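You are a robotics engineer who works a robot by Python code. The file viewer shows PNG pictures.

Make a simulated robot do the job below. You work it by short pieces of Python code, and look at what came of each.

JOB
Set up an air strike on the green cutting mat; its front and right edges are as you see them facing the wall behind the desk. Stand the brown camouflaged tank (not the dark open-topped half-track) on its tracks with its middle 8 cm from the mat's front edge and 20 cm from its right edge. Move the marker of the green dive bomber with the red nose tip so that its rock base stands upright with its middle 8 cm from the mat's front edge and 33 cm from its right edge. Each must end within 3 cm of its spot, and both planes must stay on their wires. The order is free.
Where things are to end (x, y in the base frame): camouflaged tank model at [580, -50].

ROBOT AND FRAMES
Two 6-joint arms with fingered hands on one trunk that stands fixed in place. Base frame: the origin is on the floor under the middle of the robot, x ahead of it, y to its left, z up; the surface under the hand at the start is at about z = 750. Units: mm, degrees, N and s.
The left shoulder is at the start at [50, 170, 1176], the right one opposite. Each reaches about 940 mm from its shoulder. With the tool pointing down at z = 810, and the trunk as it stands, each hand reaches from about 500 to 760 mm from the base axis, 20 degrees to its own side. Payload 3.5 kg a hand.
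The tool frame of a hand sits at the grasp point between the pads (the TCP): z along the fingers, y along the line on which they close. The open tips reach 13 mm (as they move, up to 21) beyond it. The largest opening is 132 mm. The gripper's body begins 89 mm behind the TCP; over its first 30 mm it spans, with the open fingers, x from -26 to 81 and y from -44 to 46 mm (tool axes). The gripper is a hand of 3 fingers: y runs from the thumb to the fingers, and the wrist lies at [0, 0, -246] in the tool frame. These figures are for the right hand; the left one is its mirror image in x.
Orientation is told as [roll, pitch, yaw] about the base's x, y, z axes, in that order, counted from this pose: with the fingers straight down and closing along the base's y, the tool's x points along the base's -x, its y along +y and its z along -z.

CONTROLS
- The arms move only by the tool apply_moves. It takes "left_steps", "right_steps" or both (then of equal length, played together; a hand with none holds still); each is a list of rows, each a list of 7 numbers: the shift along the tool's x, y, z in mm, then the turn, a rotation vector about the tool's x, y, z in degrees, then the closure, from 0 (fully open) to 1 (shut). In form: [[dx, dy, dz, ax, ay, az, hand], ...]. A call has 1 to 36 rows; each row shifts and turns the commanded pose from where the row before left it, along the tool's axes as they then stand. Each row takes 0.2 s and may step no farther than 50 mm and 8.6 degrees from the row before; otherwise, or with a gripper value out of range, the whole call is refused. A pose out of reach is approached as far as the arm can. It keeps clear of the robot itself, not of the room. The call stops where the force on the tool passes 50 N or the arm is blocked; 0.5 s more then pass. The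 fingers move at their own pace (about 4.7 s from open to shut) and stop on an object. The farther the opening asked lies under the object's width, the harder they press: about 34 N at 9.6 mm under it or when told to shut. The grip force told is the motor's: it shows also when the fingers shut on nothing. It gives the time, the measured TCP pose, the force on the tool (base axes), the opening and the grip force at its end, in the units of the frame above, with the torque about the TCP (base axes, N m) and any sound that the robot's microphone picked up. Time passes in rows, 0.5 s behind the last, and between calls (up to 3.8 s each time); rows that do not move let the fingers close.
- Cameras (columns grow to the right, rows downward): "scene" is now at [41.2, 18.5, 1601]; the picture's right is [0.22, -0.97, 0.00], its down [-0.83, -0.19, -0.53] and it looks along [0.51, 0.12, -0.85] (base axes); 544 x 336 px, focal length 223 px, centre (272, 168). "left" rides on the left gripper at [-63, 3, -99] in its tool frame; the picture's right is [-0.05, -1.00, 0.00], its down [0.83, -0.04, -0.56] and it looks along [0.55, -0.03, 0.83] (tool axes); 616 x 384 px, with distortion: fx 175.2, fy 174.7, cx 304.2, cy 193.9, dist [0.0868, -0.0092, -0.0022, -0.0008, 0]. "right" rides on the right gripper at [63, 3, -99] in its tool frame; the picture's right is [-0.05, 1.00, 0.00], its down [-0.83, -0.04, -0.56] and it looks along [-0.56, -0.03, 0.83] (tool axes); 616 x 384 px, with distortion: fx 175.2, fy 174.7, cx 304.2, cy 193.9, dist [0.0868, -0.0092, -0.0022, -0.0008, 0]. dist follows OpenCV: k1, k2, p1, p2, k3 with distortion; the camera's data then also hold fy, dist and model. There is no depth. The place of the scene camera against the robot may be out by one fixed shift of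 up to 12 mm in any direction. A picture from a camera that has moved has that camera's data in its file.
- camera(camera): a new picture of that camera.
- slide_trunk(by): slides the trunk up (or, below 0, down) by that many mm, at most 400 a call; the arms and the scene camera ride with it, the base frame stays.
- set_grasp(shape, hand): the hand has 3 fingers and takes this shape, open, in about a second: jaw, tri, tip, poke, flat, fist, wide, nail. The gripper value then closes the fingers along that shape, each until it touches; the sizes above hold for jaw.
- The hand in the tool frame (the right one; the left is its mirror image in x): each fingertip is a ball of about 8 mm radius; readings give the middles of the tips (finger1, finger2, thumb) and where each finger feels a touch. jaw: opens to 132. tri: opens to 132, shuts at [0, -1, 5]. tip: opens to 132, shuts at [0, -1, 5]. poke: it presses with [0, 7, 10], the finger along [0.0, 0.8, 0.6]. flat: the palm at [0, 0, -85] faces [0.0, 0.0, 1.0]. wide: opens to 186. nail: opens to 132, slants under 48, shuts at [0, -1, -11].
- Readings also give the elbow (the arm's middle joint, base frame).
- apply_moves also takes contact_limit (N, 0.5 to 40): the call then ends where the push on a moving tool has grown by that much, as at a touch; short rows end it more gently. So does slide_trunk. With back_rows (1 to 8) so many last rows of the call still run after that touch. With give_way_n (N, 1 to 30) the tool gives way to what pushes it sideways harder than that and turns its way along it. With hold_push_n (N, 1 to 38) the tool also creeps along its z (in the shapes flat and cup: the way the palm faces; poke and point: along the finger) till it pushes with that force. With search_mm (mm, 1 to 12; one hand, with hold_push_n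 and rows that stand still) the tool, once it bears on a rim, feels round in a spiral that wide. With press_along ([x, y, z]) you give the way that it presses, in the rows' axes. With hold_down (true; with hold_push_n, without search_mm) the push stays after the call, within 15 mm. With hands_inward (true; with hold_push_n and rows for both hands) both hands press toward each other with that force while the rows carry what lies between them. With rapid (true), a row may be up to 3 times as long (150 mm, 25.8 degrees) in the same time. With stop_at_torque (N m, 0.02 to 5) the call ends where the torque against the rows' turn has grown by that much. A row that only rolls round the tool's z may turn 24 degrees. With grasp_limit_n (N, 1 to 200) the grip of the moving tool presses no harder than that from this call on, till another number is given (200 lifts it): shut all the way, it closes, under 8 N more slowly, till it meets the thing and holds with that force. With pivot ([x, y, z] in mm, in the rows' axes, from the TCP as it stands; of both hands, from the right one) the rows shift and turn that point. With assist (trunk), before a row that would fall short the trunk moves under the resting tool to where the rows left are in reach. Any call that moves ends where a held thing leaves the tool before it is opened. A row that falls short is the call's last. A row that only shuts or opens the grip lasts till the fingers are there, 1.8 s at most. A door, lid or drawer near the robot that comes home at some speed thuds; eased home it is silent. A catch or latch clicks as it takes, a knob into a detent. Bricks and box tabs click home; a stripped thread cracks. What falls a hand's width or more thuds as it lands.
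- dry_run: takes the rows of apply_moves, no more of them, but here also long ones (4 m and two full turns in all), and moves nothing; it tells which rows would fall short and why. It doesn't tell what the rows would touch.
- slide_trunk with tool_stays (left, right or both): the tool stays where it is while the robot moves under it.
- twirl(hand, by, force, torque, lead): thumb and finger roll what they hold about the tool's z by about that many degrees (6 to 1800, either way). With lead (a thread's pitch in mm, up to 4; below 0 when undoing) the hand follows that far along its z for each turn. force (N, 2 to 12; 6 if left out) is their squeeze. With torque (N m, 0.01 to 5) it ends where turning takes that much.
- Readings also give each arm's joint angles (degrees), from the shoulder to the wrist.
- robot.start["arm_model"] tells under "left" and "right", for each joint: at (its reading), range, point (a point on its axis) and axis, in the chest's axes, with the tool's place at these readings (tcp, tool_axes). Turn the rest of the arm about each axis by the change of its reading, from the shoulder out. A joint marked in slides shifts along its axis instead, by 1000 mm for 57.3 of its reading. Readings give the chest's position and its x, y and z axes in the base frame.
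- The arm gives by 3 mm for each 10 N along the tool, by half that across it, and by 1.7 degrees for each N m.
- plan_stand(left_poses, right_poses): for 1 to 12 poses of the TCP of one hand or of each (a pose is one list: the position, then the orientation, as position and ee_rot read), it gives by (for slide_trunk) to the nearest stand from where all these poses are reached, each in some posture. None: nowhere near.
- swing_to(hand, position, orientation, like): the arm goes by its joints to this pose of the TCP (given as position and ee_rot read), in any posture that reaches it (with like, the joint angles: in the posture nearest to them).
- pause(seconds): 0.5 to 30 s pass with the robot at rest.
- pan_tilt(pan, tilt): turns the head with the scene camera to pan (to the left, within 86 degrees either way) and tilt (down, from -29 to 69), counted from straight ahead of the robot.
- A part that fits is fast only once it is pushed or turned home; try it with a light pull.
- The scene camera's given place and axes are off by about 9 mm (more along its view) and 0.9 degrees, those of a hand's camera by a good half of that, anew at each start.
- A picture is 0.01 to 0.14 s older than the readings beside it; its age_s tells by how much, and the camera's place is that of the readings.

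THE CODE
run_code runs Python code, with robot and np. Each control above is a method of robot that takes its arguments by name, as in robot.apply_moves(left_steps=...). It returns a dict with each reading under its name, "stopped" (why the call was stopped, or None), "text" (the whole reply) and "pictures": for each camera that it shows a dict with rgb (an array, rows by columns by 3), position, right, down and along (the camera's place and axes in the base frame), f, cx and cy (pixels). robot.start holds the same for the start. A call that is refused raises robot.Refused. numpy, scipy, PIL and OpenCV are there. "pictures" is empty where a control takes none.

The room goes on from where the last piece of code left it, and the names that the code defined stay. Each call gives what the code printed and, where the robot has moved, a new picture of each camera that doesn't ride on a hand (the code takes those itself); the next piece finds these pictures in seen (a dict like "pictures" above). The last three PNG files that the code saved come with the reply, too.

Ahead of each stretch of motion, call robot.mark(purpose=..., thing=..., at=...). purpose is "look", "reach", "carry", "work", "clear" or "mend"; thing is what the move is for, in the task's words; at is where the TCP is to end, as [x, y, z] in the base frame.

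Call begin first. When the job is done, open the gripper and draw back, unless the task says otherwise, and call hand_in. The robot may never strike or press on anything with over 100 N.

Request:
begin()

```text
The code runs in /workdir/runs/start0.
time_s: 0.0
left_position: [519.9, 291.9, 1123.1]
left_ee_rot: [0.1, 0.0, 0.0]
left_wrist_force: [0.3, 0.4, 0.3]
left_moment: [0.0, 0.01, -0.02]
left_gripper_width: 132.0
left_finger_force: 0.0
left_shape: jaw
left_fingertips: [[-12.6, 73.8, 4.6], [11.4, 73.8, 4.7], [-0.2, -74.4, 3.9]]
left_joint angles: [14.5, 112.0, 0.0, 5.9, 0.0, -112.0, 75.4]
left_elbow: [428.3, 266.5, 1333.8]
right_position: [528.8, -179.4, 1103.7]
right_ee_rot: [0.0, 0.1, 0.0]
right_wrist_force: [-1.3, 0.4, -0.1]
right_moment: [-0.01, 0.0, 0.03]
right_gripper_width: 132.0
right_finger_force: 0.0
right_shape: jaw
right_fingertips: [[12.4, 74.0, 5.2], [-12.0, 73.3, 4.5], [0.0, -74.6, 4.0]]
right_joint angles: [1.2, 110.2, 0.0, 5.1, 0.0, -110.2, -91.2]
right_elbow: [434.9, -182.5, 1315.7]
trunk travel left (down, up): [-661.0, 49.0]
chest position: [-0.2, 1.2, 1175.0]
chest axes: [[1.0, -0.0002, -0.0009], [0.0002, 1.0, -0.0001], [0.0009, 0.0001, 1.0]]
head pan, tilt: [12.9, 58.1]
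at 0 s; pictures: scene
```

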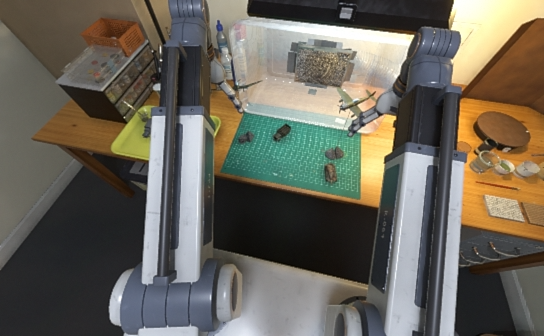

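```python
from PIL import Image
import cv2
def save(p,name,s=1,crop=None):
    im=Image.fromarray(p['rgb'])
    if crop: im=im.crop(crop)
    im=im.resize((int(im.width*s),int(im.height*s)),Image.LANCZOS)
    im.save(name)
p0=robot.start['pictures']['scene']
print({k:v for k,v in p0.items() if k!='rgb'})
save(p0,'s.png',6,(200,50,400,220))
L0=robot.camera(camera='left')['pictures']['left']
R0=robot.camera(camera='right')['pictures']['right']
save(L0,'l.png',2);save(R0,'r.png',2)
print({k:v for k,v in R0.items() if k!='rgb'})
print(robot.start['arm_model'])
```

```text
{'position': array([  41.2,   18.5, 1601. ]), 'right': array([ 0.2222, -0.975 ,  0.    ]), 'down': array([-0.8283, -0.1888, -0.5276]), 'along': array([ 0.5144,  0.1173, -0.8495]), 'f': 222.6, 'cx': 272.0, 'cy': 168.0, 'age_s': 0.033}
{'position': array([ 467.1, -177. , 1203.7]), 'right': array([ 5.340e-02,  9.985e-01, -6.000e-04]), 'down': array([ 0.831 , -0.0442,  0.5545]), 'along': array([ 0.5538, -0.0301, -0.8321]), 'f': 175.2, 'cx': 304.2, 'cy': 193.9, 'fy': 174.7, 'dist': array([ 0.0868, -0.0092, -0.0022, -0.0008,  0.    ]), 'model': 'radial', 'age_s': 0.043}
{'left': {'at': [14.52, 112.0, 0.0, 5.9, -0.03, -111.98, 75.42], 'range': [[-107.0, 107.0], [38.0, 138.0], [0.0, 0.0], [0.0, 16.0], [-164.0, 164.0], [-115.0, 115.0], [-172.0, 172.0]], 'point': [[49.1, 169.8, -129.2], [49.0, 169.8, 0.8], [318.2, 239.6, 113.4], [428.4, 268.1, 159.6], [428.4, 268.1, 159.6], [518.2, 291.4, 197.1], [518.2, 291.4, 132.1]], 'axis': [[-0.0009, -0.0001, 1.0], [0.2508, -0.968, 0.0001], [0.0, 0.0, 0.0], [0.8972, 0.2325, 0.3754], [-0.8972, -0.2325, -0.3754], [0.251, -0.968, -0.0004], [-0.001, -0.0007, 1.0]], 'slides': [False, False, False, True, False, False, False], 'tcp': [518.4, 291.6, -49.2], 'tool_axes': [[-1.0, 0.0008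, -0.001], [0.0008, 1.0, 0.0007], [0.001, 0.0007, -1.0]]}, 'right': {'at': [1.2, 110.17, 0.0, 5.13, 0.0, -110.18, -91.19], 'range': [[-107.0, 107.0], [38.0, 138.0], [0.0, 0.0], [0.0, 16.0], [-164.0, 164.0], [-115.0, 115.0], [-172.0, 172.0]], 'point': [[49.1, -170.2, -129.2], [49.0, -170.2, 0.8], [330.4, -176.1, 104.5], [433.2, -178.2, 142.3], [433.2, -178.2, 142.3], [527.0, -180.2, 176.9], [527.0, -180.2, 111.9]], 'axis': [[0.0009, 0.0001, -1.0], [-0.0209, -0.9998, -0.0002], [0.0, 0.0, 0.0], [0.9381, -0.0197, 0.3457], [0.9381, -0.0197, 0.3457], [-0.0209, -0.9998, -0.0001], [0.0008, 0.0001, -1.0]], 'slides': [False, False, False, True, False, False, False], 'tcp': [527.2, -180.2, -69.4], 'tool_axes': [[-1.0, 0.0002, -0.0008], [0.0002, 1.0, 0.0001], [0.0008, 0.0001, -1.0]]}}
at 0 s; pictures: s.png, l.png, r.png
```

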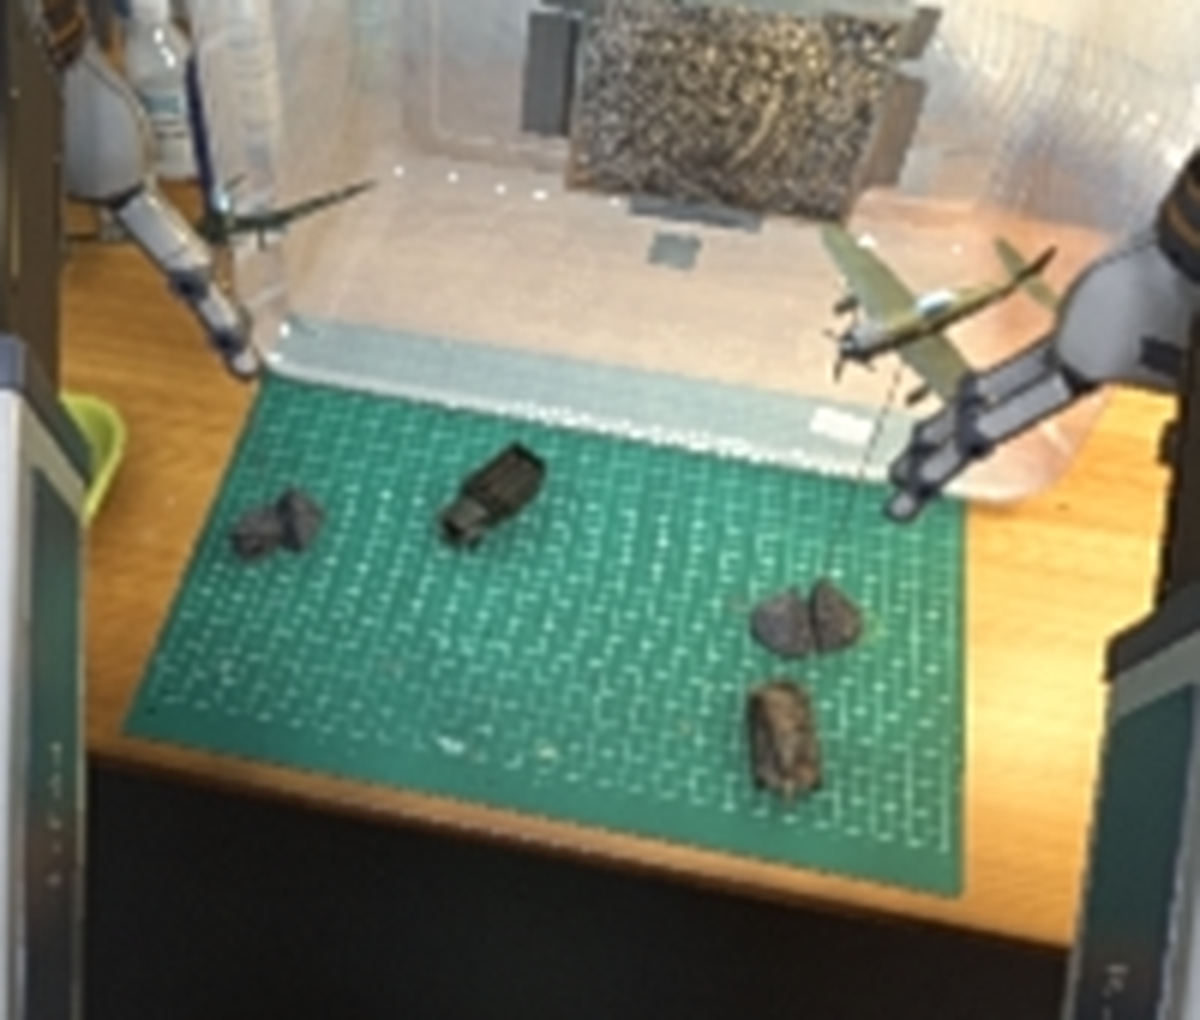

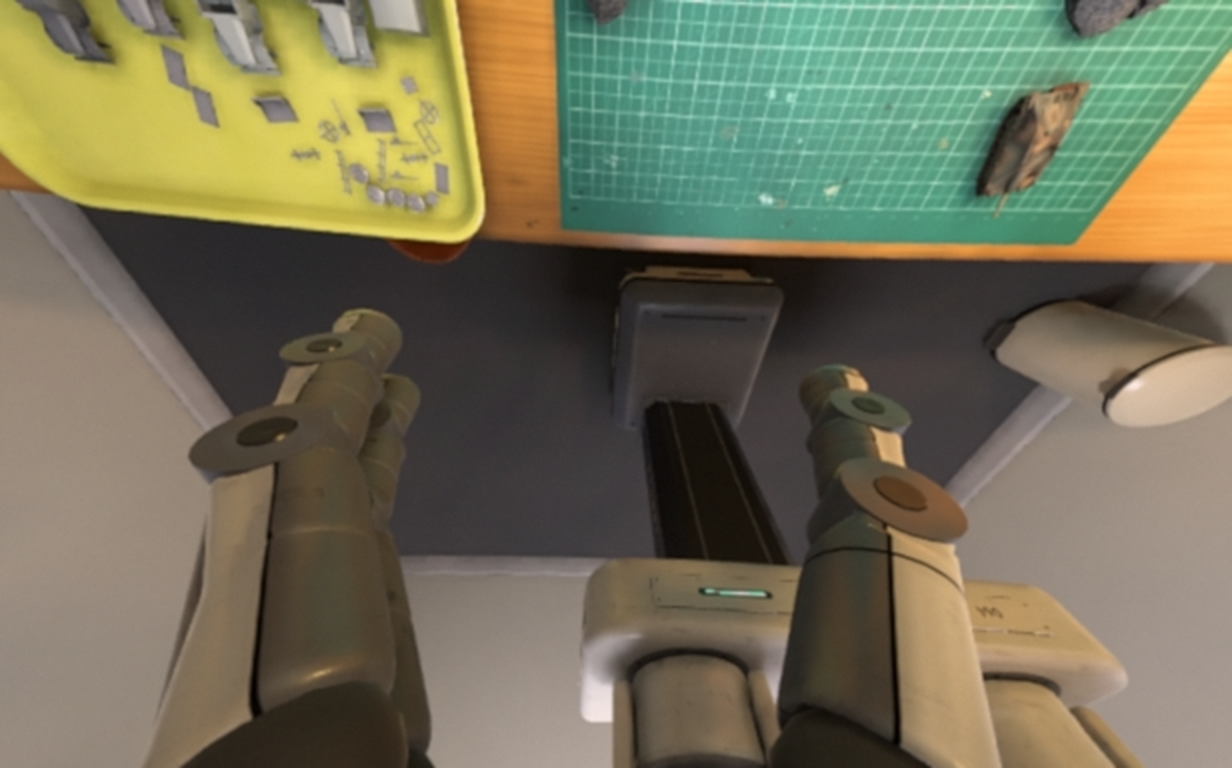

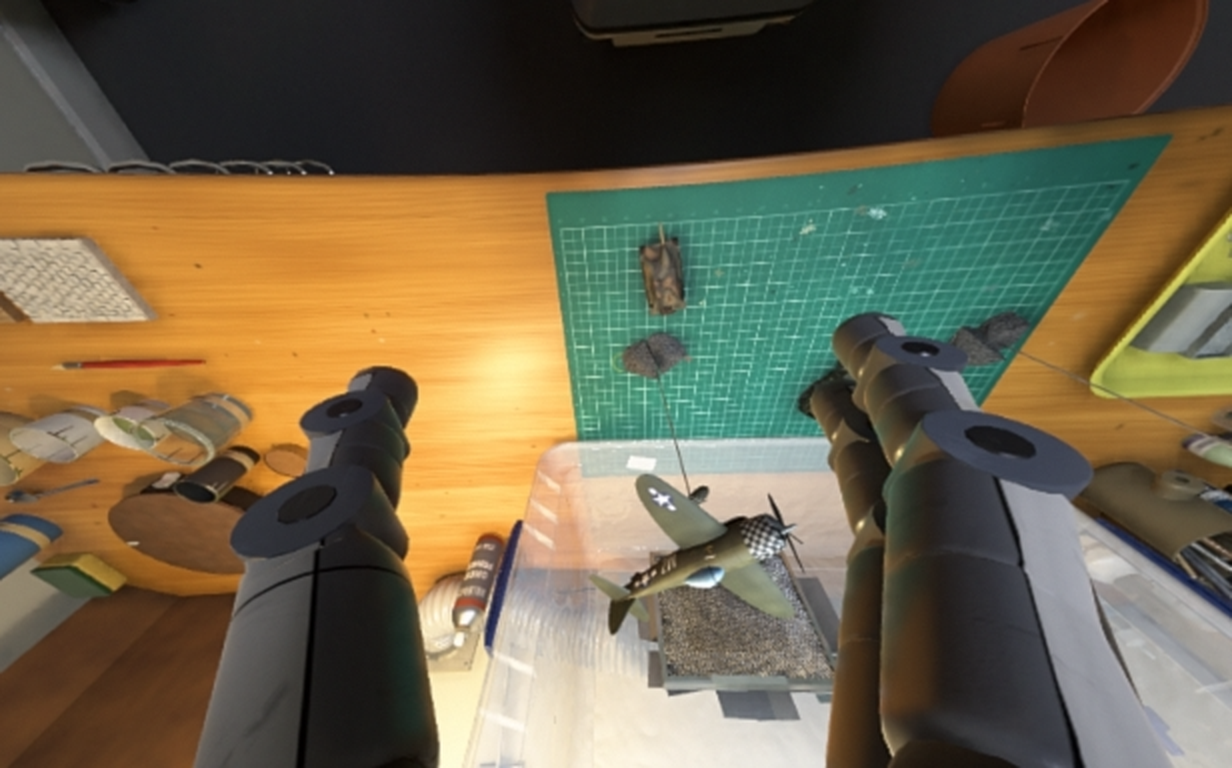

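```python
def ray(p,u,v):
    f=p['f'];fy=p.get('fy',f)
    if 'dist' in p:
        K=np.array([[f,0,p['cx']],[0,fy,p['cy']],[0,0,1]])
        n=cv2.undistortPointsIter(np.array([[[u,v]]],float),K,np.array(p['dist'],float),None,None,(cv2.TERM_CRITERIA_COUNT|cv2.TERM_CRITERIA_EPS,100,1e-9))[0,0]
    else: n=[(u-p['cx'])/f,(v-p['cy'])/fy]
    d=np.array(p['along'])+n[0]*np.array(p['right'])+n[1]*np.array(p['down'])
    return np.array(p['position'],float),d/np.linalg.norm(d)
def onz(p,u,v,z=752):
    o,d=ray(p,u,v);return o+d*(z-o[2])/d[2]
def tri(*obs):
    A=np.zeros((3,3));b=np.zeros(3);R=[]
    for p,u,v in obs:
        o,d=ray(p,u,v);M=np.eye(3)-np.outer(d,d);A+=M;b+=M@o;R.append((o,M))
    x=np.linalg.solve(A,b)
    return x.round(1),[round(float(np.linalg.norm(M@(x-o))),1) for o,M in R]
def proj(p,X):
    X=np.atleast_2d(X).astype(float)-p['position']
    c=np.stack([X@p['right'],X@p['down'],X@p['along']],1)
    f=p['f'];fy=p.get('fy',f)
    K=np.array([[f,0,p['cx']],[0,fy,p['cy']],[0,0,1]])
    return cv2.projectPoints(c,np.zeros(3),np.zeros(3),K,np.array(p.get('dist',np.zeros(5)),float))[0][:,0]
np.set_printoptions(suppress=True,precision=1)
S=lambda x,y:(p0,200+(x+.5)/6-.5,50+(y+.5)/6-.5)
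Rr=lambda x,y:(R0,(x+.5)/2-.5,(y+.5)/2-.5)
Ll=lambda x,y:(L0,(x+.5)/2-.5,(y+.5)/2-.5)
for n,o in dict(FR=[S(962,897),Rr(546,193),Ll(1076,244)],FL=[S(122,733),Rr(1172,135),Ll(562,229)],tank=[S(785,738),Rr(663,275),Ll(1032,142)],rockR=[S(807,620),Rr(655,354)],rockL=[S(278,525),Rr(992,338)],nose47=[S(840,348),Rr(790,530)],wing=[S(828,228),Rr(790,615)],tail=[S(1052,252),Rr(613,632)]).items():
    print(n,tri(*o),[onz(*k) for k in o])
save(p0,'s.png',12,(210,60,290,155))
save(R0,'r.png',6,(440,120,616,260))
save(R0,'r2.png',8,(280,100,380,210))
print({k:v for k,v in L0.items() if k!='rgb'})
```

```text
FR (array([ 497.7, -252.6,  749.2]), [6.8, 7.9, 3.7]) [array([ 488.6, -252. ,  752. ]), array([ 504.6, -248.8,  752. ]), array([ 496.7, -254.8,  752. ])]
FL (array([499.2, 356.4, 745.6]), [10.9, 11.1, 6.9]) [array([484.8, 357. , 752. ]), array([509.1, 355.8, 752. ]), array([499.7, 348.7, 752. ])]
tank (array([ 590.1, -120.5,  765.1]), [7.6, 5.9, 3.6]) [array([ 589.5, -122.1,  752. ]), array([ 599.5, -115.9,  752. ]), array([ 591.7, -137.1,  752. ])]
rockR (array([ 705.9, -126.7,  752.9]), [5.3, 5.3]) [array([ 701.1, -129.5,  752. ]), array([ 711.4, -123.4,  752. ])]
rockL (array([704.1, 301. , 759.5]), [7.1, 7.1]) [array([701.2, 300.4, 752. ]), array([716. , 315.7, 752. ])]
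nose47 (array([ 656.7,  -79.5, 1069.2]), [5.5, 5.5]) [array([1010.9, -134.7,  752. ]), array([1135.3,  156.5,  752. ])]
wing (array([ 745.7,  -64.2, 1076.6]), [3.2, 3.2]) [array([1173.9, -112.6,  752. ]), array([1481.2,  226.1,  752. ])]
tail (array([ 723.2, -186.4, 1097.1]), [2.3, 2.3]) [array([1186.3, -322.8,  752. ]), array([1567.7, -224.7,  752. ])]
{'position': array([ 583.2,  296.1, 1222.9]), 'right': array([ 0.1, -1. ,  0. ]), 'down': array([-0.8, -0. ,  0.6]), 'along': array([-0.6, -0. , -0.8]), 'f': 175.2, 'cx': 304.2, 'cy': 193.9, 'fy': 174.7, 'dist': array([ 0.1, -0. , -0. , -0. ,  0. ]), 'model': 'radial', 'age_s': 0.014}
at 0 s; pictures: s.png, r.png, r2.png
```

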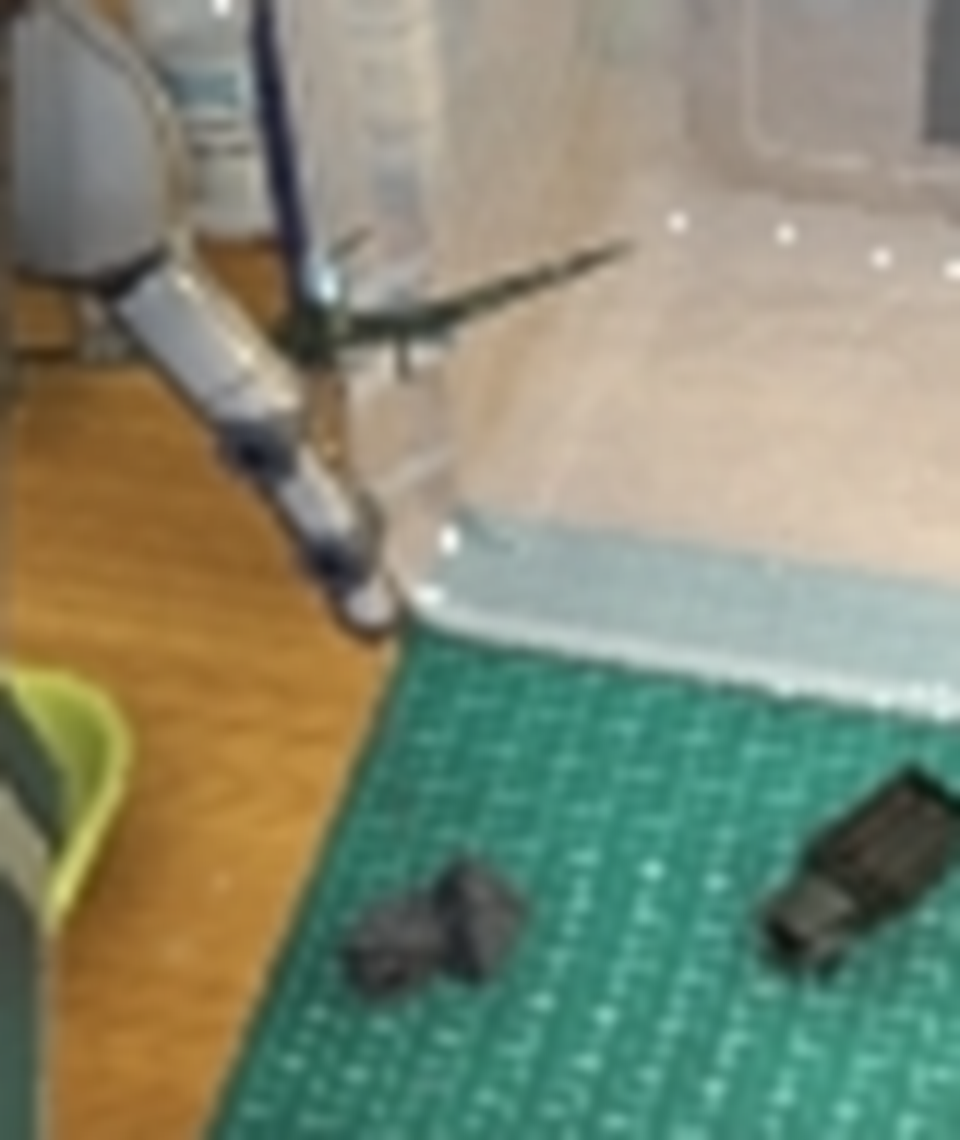

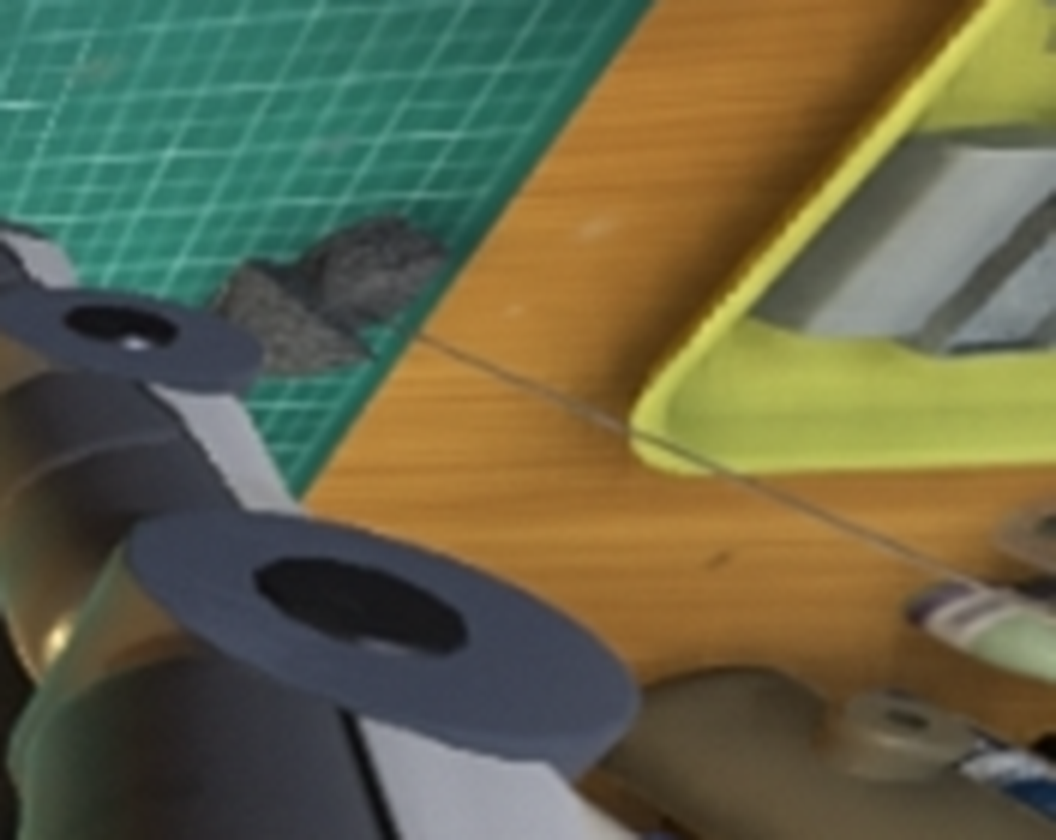

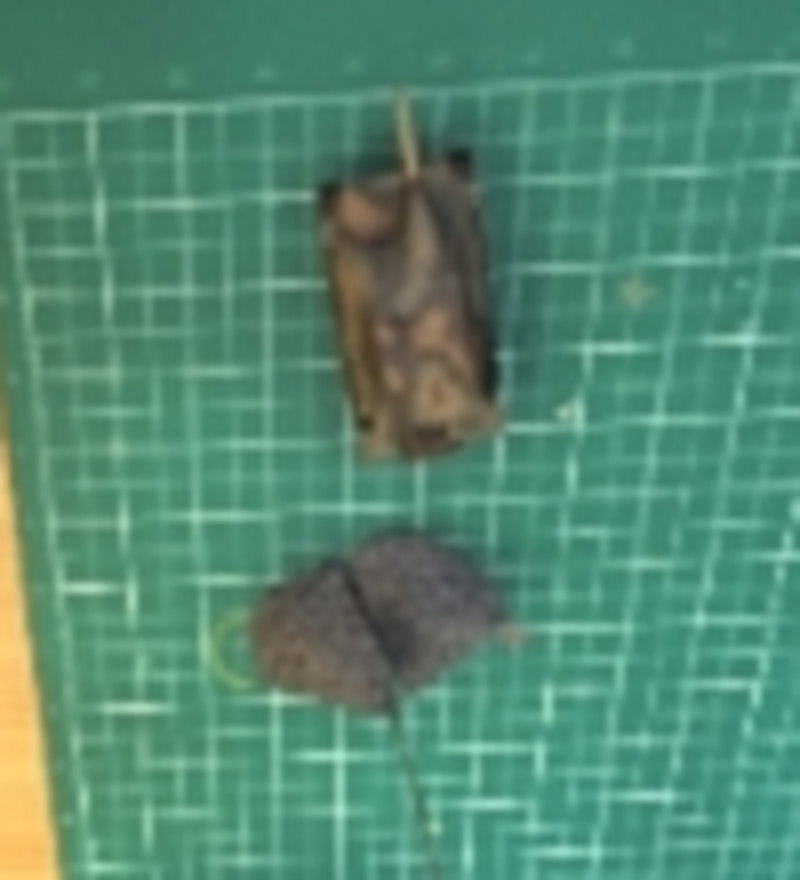

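```python
def C(p,x0,y0,s): return lambda x,y:(p,x0+(x+.5)/s-.5,y0+(y+.5)/s-.5)
S2=C(p0,210,60,12);R2=C(R0,440,120,6);R3=C(R0,280,100,8)
for xy in [(340,950),(365,995),(420,985),(400,895),(440,880),(465,855),(528,905),(485,980)]:
    print('rockL',xy,onz(*S2(*xy),760))
for xy in [(215,305),(245,262),(300,262),(385,215),(447,255),(400,315),(375,355),(290,375)]:
    print('rockL R',xy,onz(*R2(*xy),760))
for xy in [(320,190),(470,150),(503,428),(365,460),(402,95)]:
    print('tank',xy,onz(*R3(*xy),765),onz(*R3(*xy),780))
for xy in [(640,478),(790,530),(790,615),(592,575),(770,495)]:
    print('p47',xy,onz(*Rr(*xy),1075),onz(*Rr(*xy),1055))
for xy in [(635,243),(310,355),(320,285),(365,235)]:
    print('stuka',xy,onz(*S2(*xy),1075),onz(*S2(*xy),1040),onz(*S2(*xy),1000))
print('desk edge',onz(*Ll(800,254),750),onz(*Rr(600,171),750),onz(*S(600,842),750))
save(L0,'l.png',8,(460,0,600,130))
save(p0,'s.png',4,(130,0,480,230))
save(R0,'r.png',6,(270,200,430,340))
```

```text
rockL (340, 950) [676.6 332.9 760. ]
rockL (365, 995) [656.7 316.2 760. ]
rockL (420, 985) [666.5 296.3 760. ]
rockL (400, 895) [709.6 317.6 760. ]
rockL (440, 880) [721.  303.9 760. ]
rockL (465, 855) [736.2 297.7 760. ]
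rockL (528, 905) [716.2 265.1 760. ]
rockL (485, 980) [674.7 271.6 760. ]
rockL R (215, 305) [712.9 261.4 760. ]
rockL R (245, 262) [692.9 263.5 760. ]
rockL R (300, 262) [694.5 284.7 760. ]
rockL R (385, 215) [675.5 305.6 760. ]
rockL R (447, 255) [695.7 338.6 760. ]
rockL R (400, 315) [723.3 336.5 760. ]
rockL R (375, 355) [743.1 337.5 760. ]
rockL R (290, 375) [751.4 308.8 760. ]
tank (320, 190) [ 562.2 -146.2  765. ] [ 558.9 -147.3  780. ]
tank (470, 150) [ 554.2 -103.2  765. ] [ 551.2 -105.8  780. ]
tank (503, 428) [637.5 -87.4 765. ] [631.7 -90.5 780. ]
tank (365, 460) [ 645.7 -131.6  765. ] [ 639.6 -133.2  780. ]
tank (402, 95) [ 538.8 -123.2  765. ] [ 536.4 -125.1  780. ]
p47 (640, 478) [ 610.8 -168.3 1075. ] [ 633.1 -166.9 1055. ]
p47 (790, 530) [ 657.5  -82.  1075. ] [ 687.1  -67.2 1055. ]
p47 (790, 615) [ 756.   -62.2 1075. ] [ 800.9  -44.3 1055. ]
p47 (592, 575) [ 701.6 -200.8 1075. ] [ 738.  -204.5 1055. ]
p47 (770, 495) [ 626.7  -98.6 1075. ] [ 651.5  -86.4 1055. ]
stuka (635, 243) [ 725.4  210.6 1075. ] [ 771.   223.4 1040. ] [ 823.  238. 1000.]
stuka (310, 355) [ 653.6  292.1 1075. ] [ 694.3  310.3 1040. ] [ 740.9  331.1 1000. ]
stuka (320, 285) [ 684.9  299.  1075. ] [ 727.7  317.6 1040. ] [ 776.7  339.  1000. ]
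stuka (365, 235) [ 710.7  292.7 1075. ] [ 755.2  310.9 1040. ] [ 806.1  331.8 1000. ]
desk edge [482.2  49.9 750. ] [ 487.7 -187.8  750. ] [475.8  -2.4 750. ]
at 0 s; pictures: l.png, s.png, r.png
```

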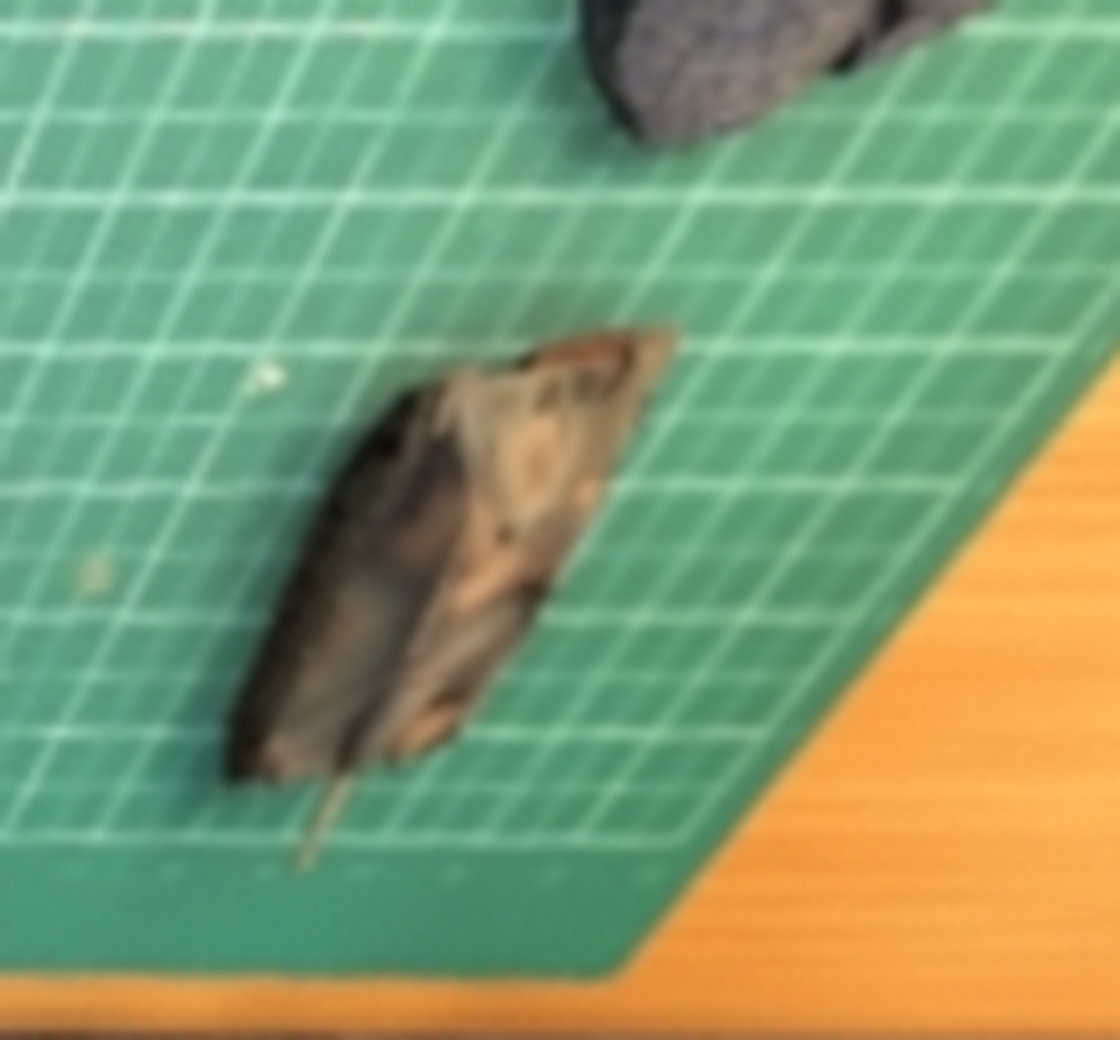

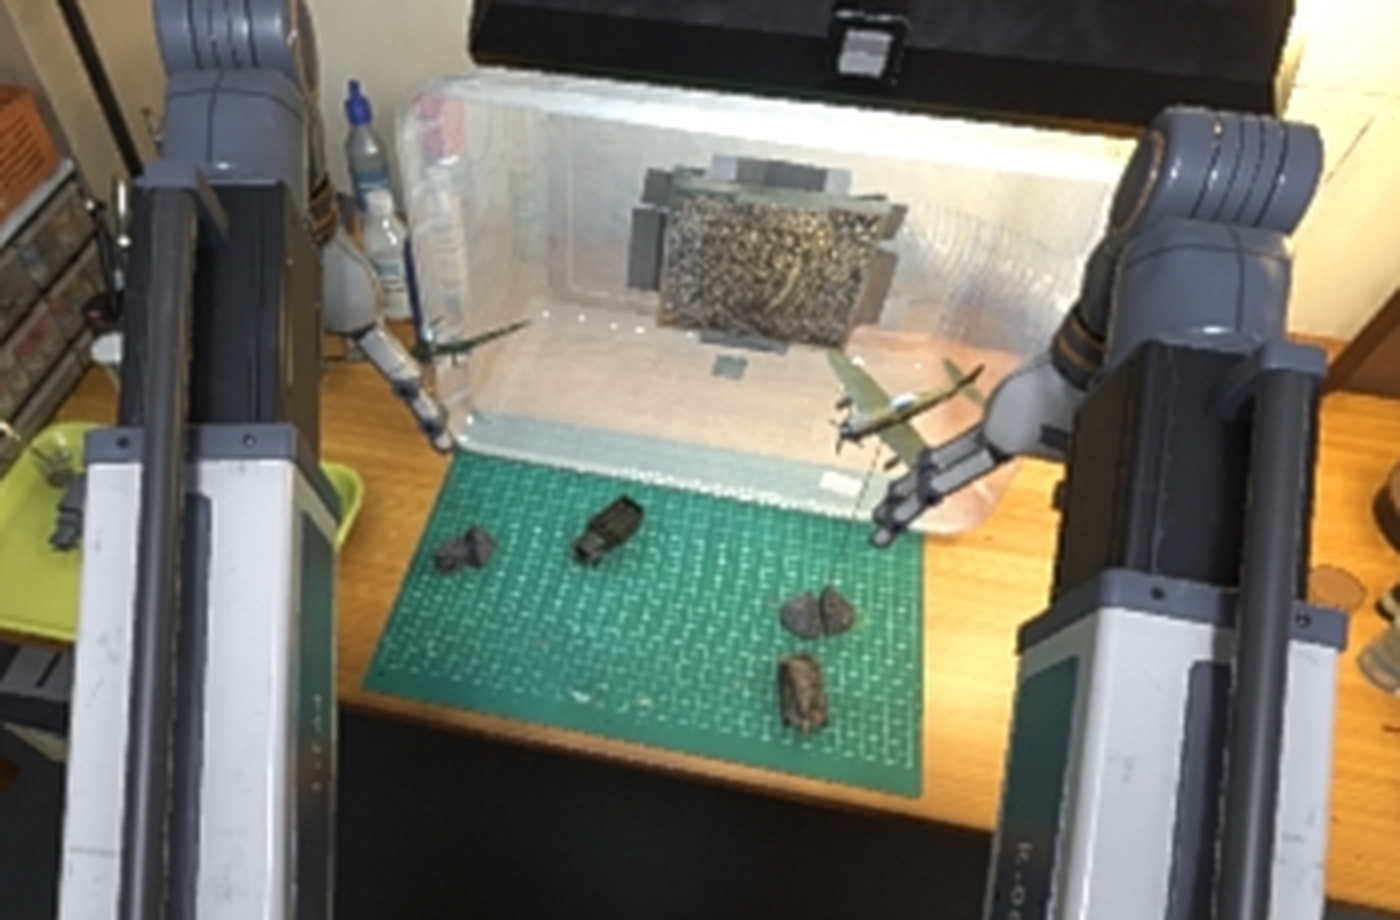

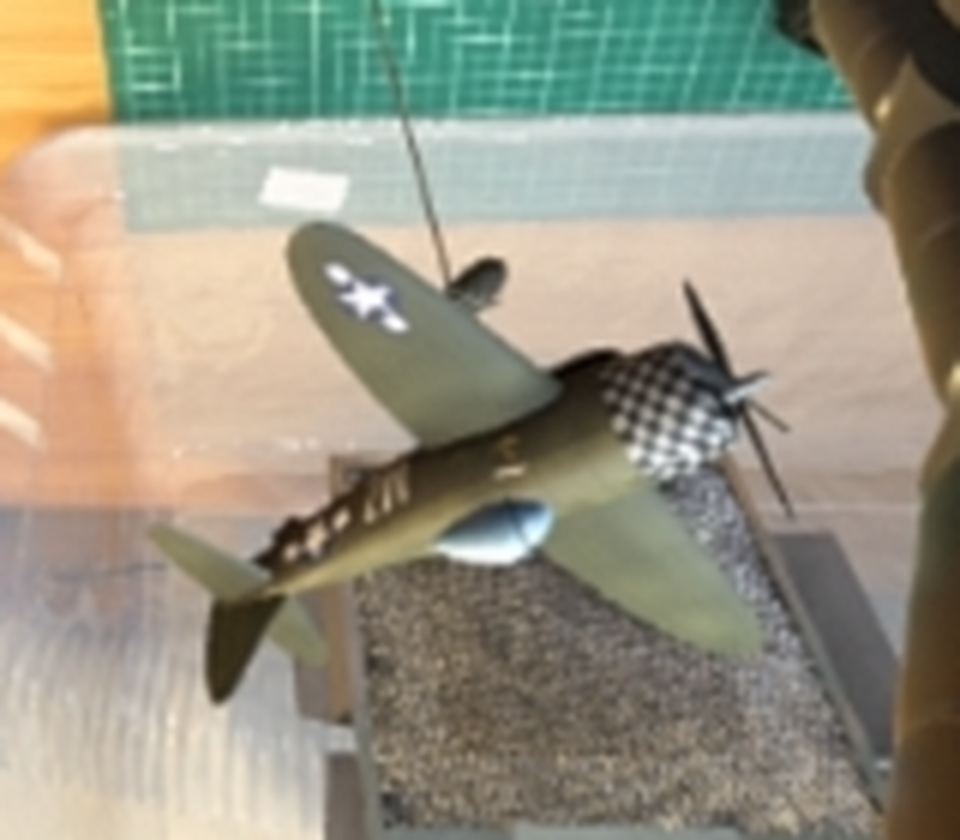

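```python
from scipy.spatial.transform import Rotation as Rot, Slerp
RB=np.diag([-1.,1,-1])
def Rm(e): return Rot.from_euler('xyz',e,degrees=True).as_matrix()@RB
def eul(R): return Rot.from_matrix(R@RB).as_euler('xyz',degrees=True)
st=dict(robot.start)
def pose(h): return np.array(st[h+'_position'],float),Rm(st[h+'_ee_rot'])
def rows_from(P,Rs,G):
    out=[]
    for i in range(1,len(P)):
        out.append([float(x) for x in [*(Rs[i-1].T@(P[i]-P[i-1])),*Rot.from_matrix(Rs[i-1].T@Rs[i]).as_rotvec(degrees=True),G[i]]])
    return out
def ease(n):
    t=np.linspace(0,1,n+1);return t*t*(3-2*t)
def line(h,p,R,n,g,start=None):
    p0_,R0_=start or pose(h);s=ease(n)
    P=[p0_+(np.array(p)-p0_)*k for k in s]
    Rs=Slerp([0,1],Rot.from_matrix([R0_,R]))(s).as_matrix()
    return rows_from(P,Rs,[g]*(n+1))
def go(h,rows,**k):
    global st
    r=robot.apply_moves(**{h+'_steps':rows},**k);st=r
    print('\n'.join(l for l in r['text'].split('\n') if not l.startswith('left' if h=='right' else 'right')))
    return r
print(list(st.keys()))
L2=C(L0,460,0,8)
print('gun',tri(L2(303,868),R3(402,92)),'rear R',tri(L2(680,330),R3(365,460)),'rear L',tri(L2(450,372),R3(503,428)),'front L',tri(L2(228,780),R3(470,150)))
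Rt=Rm([0,-17,10]);tipc=np.array([593,-119,766.])
pg=tipc-12*Rt[:,2];pre=pg-65*Rt[:,2]
rows=line('right',pre,Rt,14,0.4)
print(pre,robot.dry_run(right_steps=rows)['text'])
```

```text
['stopped', 'text', 'time_s', 'left_position', 'left_ee_rot', 'left_wrist_force', 'left_moment', 'left_gripper_width', 'left_finger_force', 'left_shape', 'left_fingertips', 'left_joint angles', 'left_elbow', 'right_position', 'right_ee_rot', 'right_wrist_force', 'right_moment', 'right_gripper_width', 'right_finger_force', 'right_shape', 'right_fingertips', 'right_joint angles', 'right_elbow', 'trunk travel left (down, up)', 'chest position', 'chest axes', 'head pan, tilt', 'pictures', 'arm_model']
gun (array([ 532. , -124.1,  779.6]), [3.8, 3.8]) rear R (array([ 636.5, -132.1,  777.6]), [3.9, 3.9]) rear L (array([629.5, -89.2, 776.8]), [3.2, 3.2]) front L (array([ 550.6, -102.8,  767.1]), [3.3, 3.3])
[ 570.8 -122.9  839.6] every row is in reach
right fingertips at the last pose, as now bent (base frame): [[548.0, -53.0, 833.0], [571.0, -49.0, 840.0], [585.0, -197.0, 838.0]]
at 0 s; pictures: scene
```

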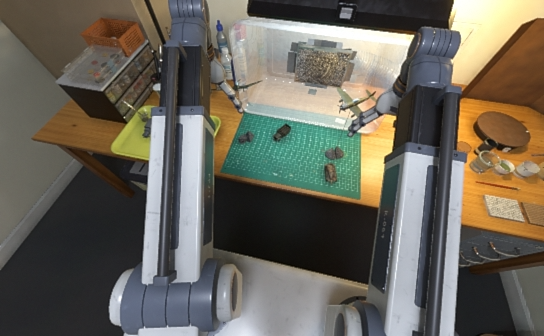

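```python
robot.mark(purpose='reach',thing='brown camouflaged tank',at=[float(x) for x in pg])
go('right',rows)
R1=robot.camera(camera='right')['pictures']['right']
save(R1,'r.png',2);save(R1,'r2.png',6,(230,110,390,270))
```

```text
time_s: 4.0
right_position: [571.9, -123.5, 841.4]
right_ee_rot: [0.2, -17.0, 9.9]
right_wrist_force: [0.5, 0.3, -0.2]
right_moment: [0.01, -0.01, 0.01]
right_gripper_width: 78.2
right_finger_force: 0.1
right_shape: jaw
right_fingertips: [[12.1, 46.8, 6.2], [-12.0, 46.5, 5.1], [-0.3, -49.2, 4.4]]
right_joint angles: [-4.3, 77.7, 0.0, 2.4, 2.0, -60.8, -96.3]
right_elbow: [401.7, -144.4, 1098.6]
right joints allow a turn about the tool's z of: [260.0, -70.0]
trunk travel left (down, up): [-661.0, 49.0]
chest position: [-0.2, 1.2, 1175.0]
chest axes: [[1.0, 0.0, -0.0008], [0.0, 1.0, -0.0002], [0.0008, 0.0002, 1.0]]
head pan, tilt: [12.9, 58.1]
at 4 s; pictures: scene, r.png, r2.png
```

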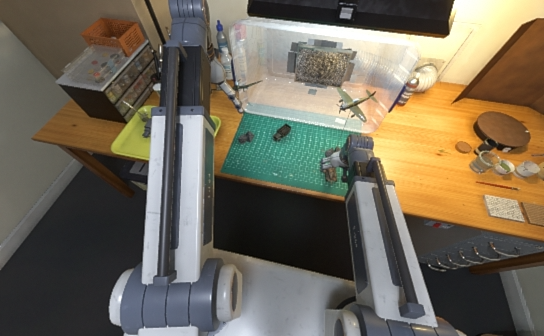

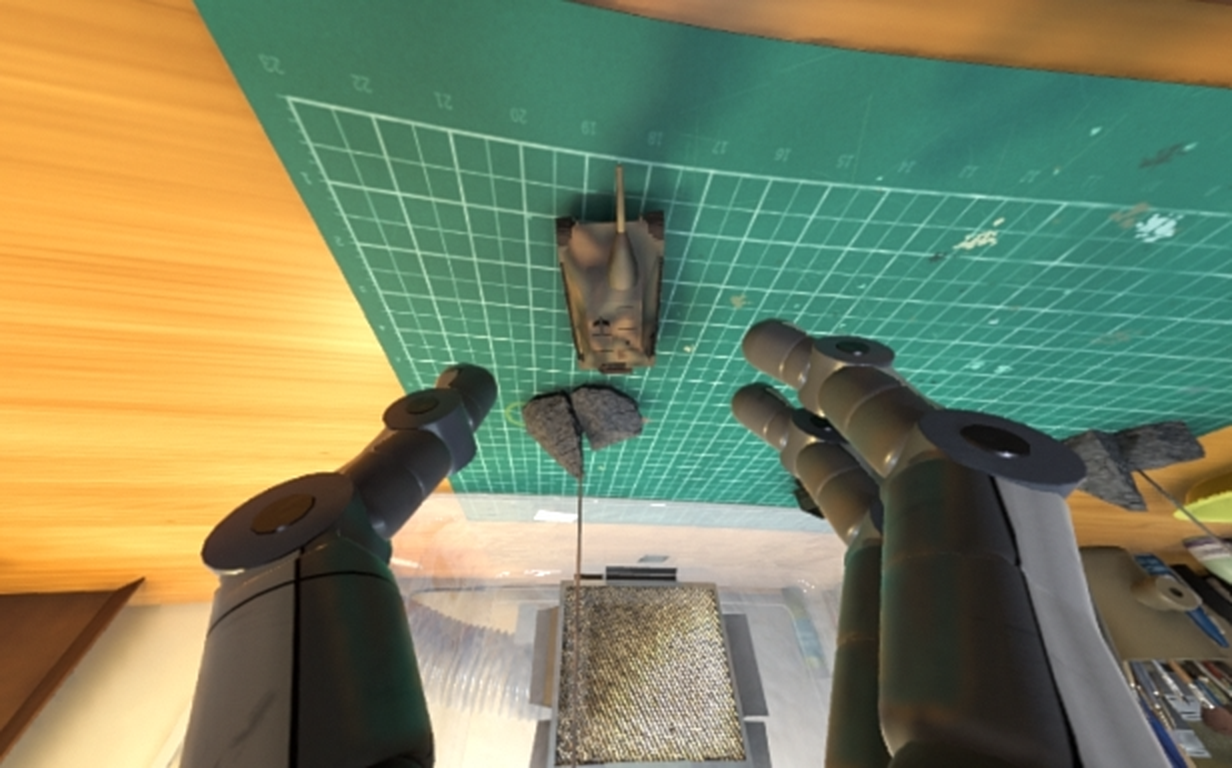

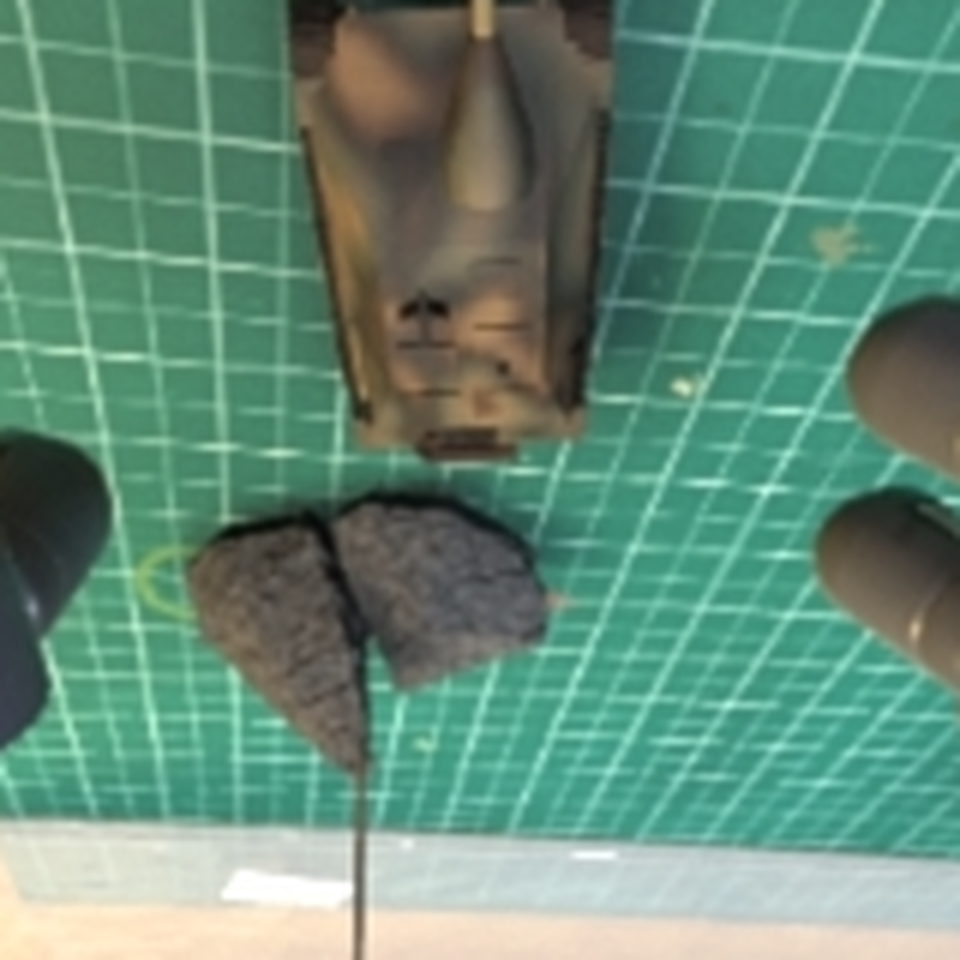

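```python
A=C(R1,0,0,2);A6=C(R1,230,110,6)
p,R=pose('right')
tips=p+np.array(st['right_fingertips'])@R.T
print('tips px(2x)',proj(R1,tips)*2+.5)
print('gun',tri(A(619,166),R3(402,92)))
print('rearR',tri(A6(358,447),R3(365,460)),'rearL',tri(A6(582,437),R3(503,428)))
print('frontR',tri(A(557,217),R3(320,190)),'frontL',tri(A(663,211),R3(470,150)))
print('spot',tri(A6(835,245),R3(635,292)),tri(A6(685,386),R3(568,411)),tri(A(980,240),Rr(808,229)),tri(A(287,97),Rr(561,228)))
for z in (750,752,755):
    print(z,[onz(*A(*xy),z) for xy in [(287,97),(374,115),(450,130),(521,143),(587,154),(651,163),(711,171),(771,178)]])
print('front edge',onz(*A(800,42)),onz(*A(1100,78)),'right edge',onz(*A(250,105)),onz(*A(400,385)))
print('rockL apex',tri(A(1146,509),R2(375,355)))
save(R1,'r2.png',10,(515,195,616,275))
```

```text
tips px(2x) [[748.1 328.5]
 [736.5 392.1]
 [462.4 377.4]]
gun (array([ 540.3, -120.9,  752.2]), [0.8, 0.8])
rearR (array([ 642.4, -131.5,  773.5]), [1.0, 1.0]) rearL (array([633.2, -88. , 775.4]), [1.6, 1.6])
frontR (array([ 565.4, -145.4,  749.4]), [0.3, 0.3]) frontL (array([556.6, -99. , 750.8]), [1.9, 1.9])
spot (array([598.9, -46.2, 755.4]), [2.3, 2.3]) (array([636.1, -63.1, 755.6]), [1.9, 1.9]) (array([554.7,  42.9, 763.3]), [2.7, 2.7]) (array([ 538.1, -237.3,  753. ]), [1.4, 1.4])
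750 [array([ 537.8, -239.6,  750. ]), array([ 538. , -212.3,  750. ]), array([ 538.3, -186.2,  750. ]), array([ 538.5, -159.7,  750. ]), array([ 538.7, -133.5,  750. ]), array([ 538.7, -106.8,  750. ]), array([539. , -80.7, 750. ]), array([539.2, -54.1, 750. ])]
752 [array([ 537.1, -238.3,  752. ]), array([ 537.4, -211.4,  752. ]), array([ 537.6, -185.6,  752. ]), array([ 537.8, -159.4,  752. ]), array([ 538. , -133.5,  752. ]), array([ 538.1, -107.1,  752. ]), array([538.3, -81.4, 752. ]), array([538.6, -55.1, 752. ])]
755 [array([ 536.2, -236.4,  755. ]), array([ 536.4, -210. ,  755. ]), array([ 536.7, -184.6,  755. ]), array([ 536.9, -159. ,  755. ]), array([ 537.1, -133.5,  755. ]), array([ 537.1, -107.6,  755. ]), array([537.4, -82.3, 755. ]), array([537.6, -56.5, 755. ])]
front edge [500.6 -65.7 752. ] [501.9  41.4 752. ] right edge [ 541.7 -251.9  752. ] [ 697.  -254.3  752. ]
rockL apex (array([706.5, 273.3, 816.2]), [1.9, 1.9])
at 4 s; pictures: r2.png
```

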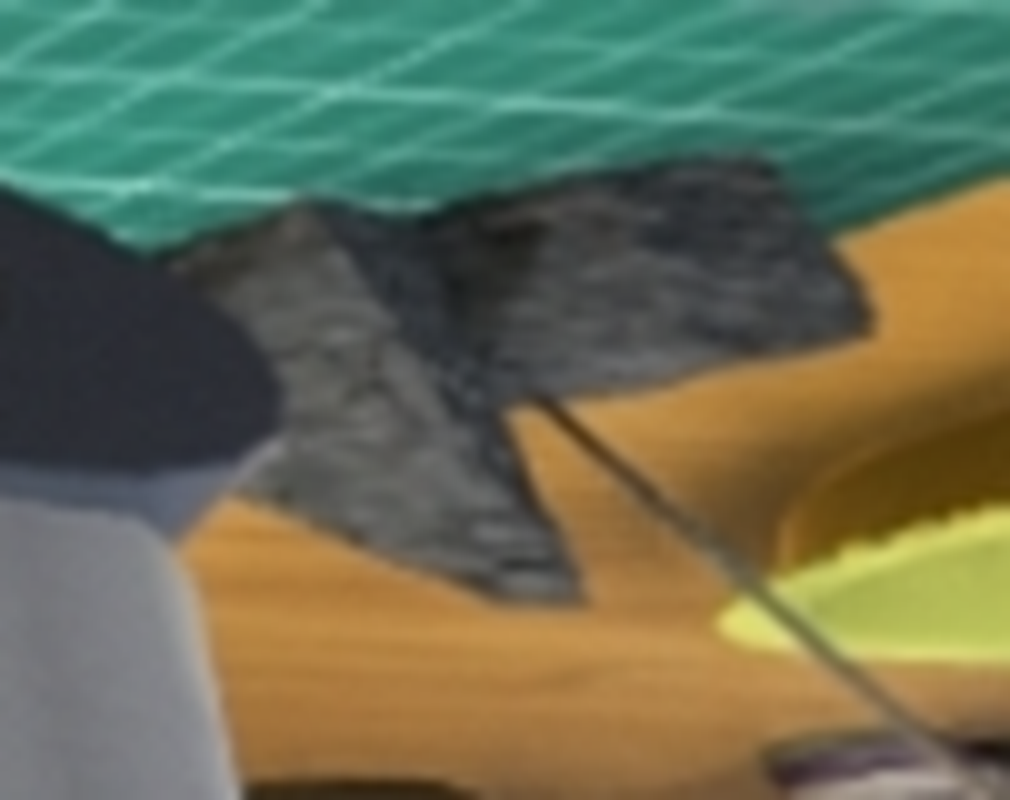

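```python
tipc=np.array([595,-120,766.]);pg=tipc-5*Rt[:,2]
robot.mark(purpose='reach',thing='brown camouflaged tank',at=[float(x) for x in pg])
r=go('right',line('right',pg,Rt,8,0.4),contact_limit=5)
R2p=robot.camera(camera='right')['pictures']['right'];save(R2p,'r.png',2)
```

```text
time_s: 7.0
right_position: [584.8, -119.9, 794.0]
right_ee_rot: [0.3, -17.0, 9.9]
right_wrist_force: [-0.5, -0.4, 1.3]
right_moment: [0.03, -0.01, 0.02]
right_gripper_width: 79.2
right_finger_force: 0.2
right_shape: jaw
right_fingertips: [[12.1, 46.8, 6.2], [-12.0, 47.7, 4.7], [-0.3, -49.2, 4.4]]
right_touch: [-, [-10.8, 49.3, 14.1], -]
right_joint angles: [-4.3, 72.6, 0.0, 3.8, 2.2, -55.7, -96.5]
right_elbow: [415.1, -143.5, 1059.8]
right joints allow a turn about the tool's z of: [270.0, -70.0]
trunk travel left (down, up): [-661.0, 49.0]
chest position: [-0.2, 1.2, 1174.9]
chest axes: [[1.0, 0.0, -0.0008], [0.0, 1.0, -0.0002], [0.0008, 0.0002, 1.0]]
head pan, tilt: [12.9, 58.1]
stopped in row 6 (right hand): the force on the tool changed by as much as was asked; the commanded pose now lies on the row's line, as far along as the tool got
at 7 s; pictures: scene, r.png
```

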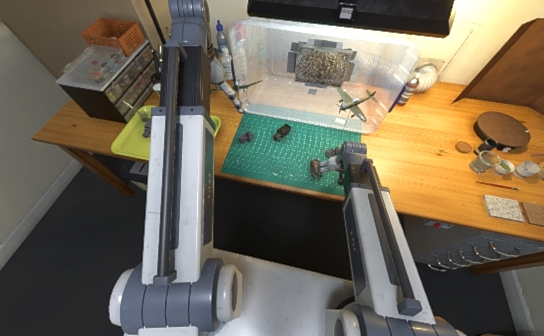

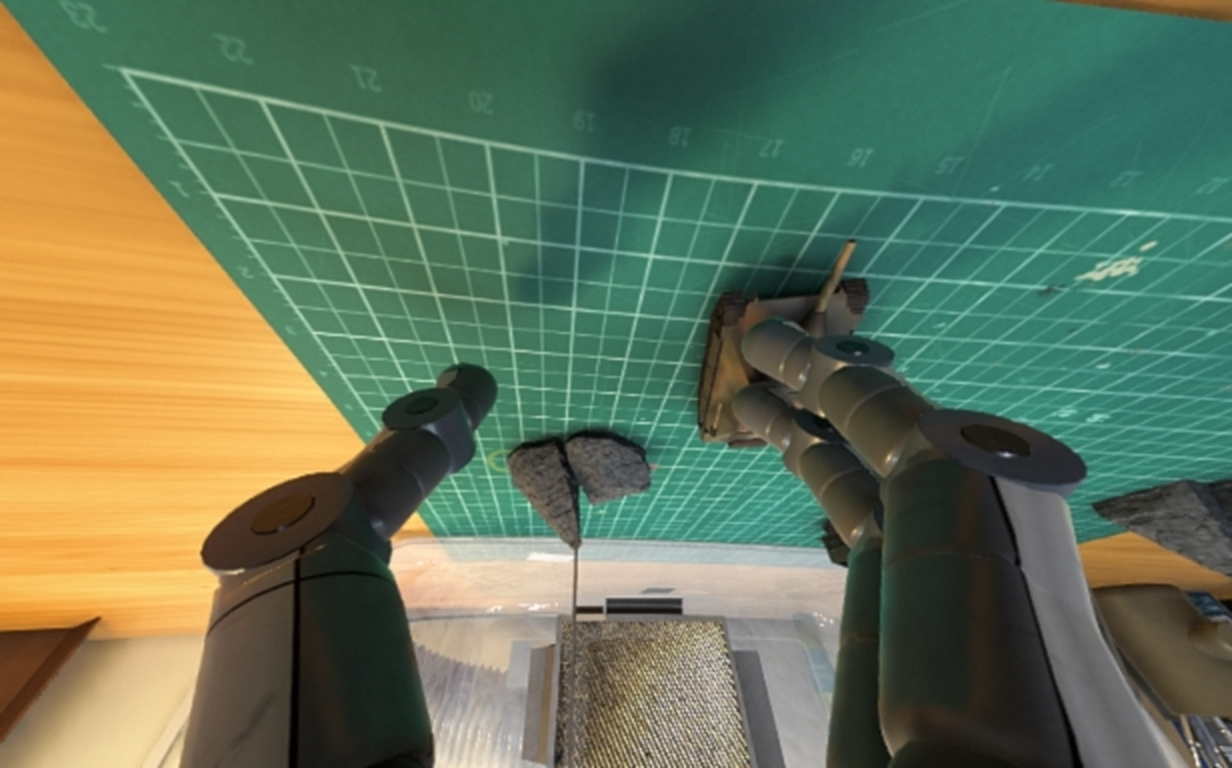

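```python
R2q=robot.camera(camera='right')['pictures']['right']
B=C(R2q,0,0,2)
for n,xy,z in [('frontR',(720,293),765),('frontL',(866,279),765),('rearR',(703,441),775),('gun',(852,241),779)]:
    print(n,onz(*B(*xy),z))
for n,xy,z in [('frontR',(557,217),765),('frontL',(663,211),765),('rearR',(579,369),775),('rearL',(654,366),775),('gun',(619,166),779)]:
    print('old',n,onz(*A(*xy),z))
save(R2q,'r.png',7,(320,105,460,240))
save(seen['scene'],'s.png',6,(200,50,400,220))
L1=robot.camera(camera='left')['pictures']['left'];save(L1,'l.png',6,(420,0,616,150))
```

```text
frontR [567.8 -83.2 765. ]
frontL [558.2 -36.5 765. ]
rearR [651.4 -62.7 775. ]
gun [539.7 -61.2 779. ]
old frontR [ 557.8 -144.7  765. ]
old frontL [ 550.2 -100.3  765. ]
old rearR [ 641.3 -130.5  775. ]
old rearL [634.1 -85.9 775. ]
old gun [ 531.5 -122.4  779. ]
at 7 s; pictures: r.png, s.png, l.png
```

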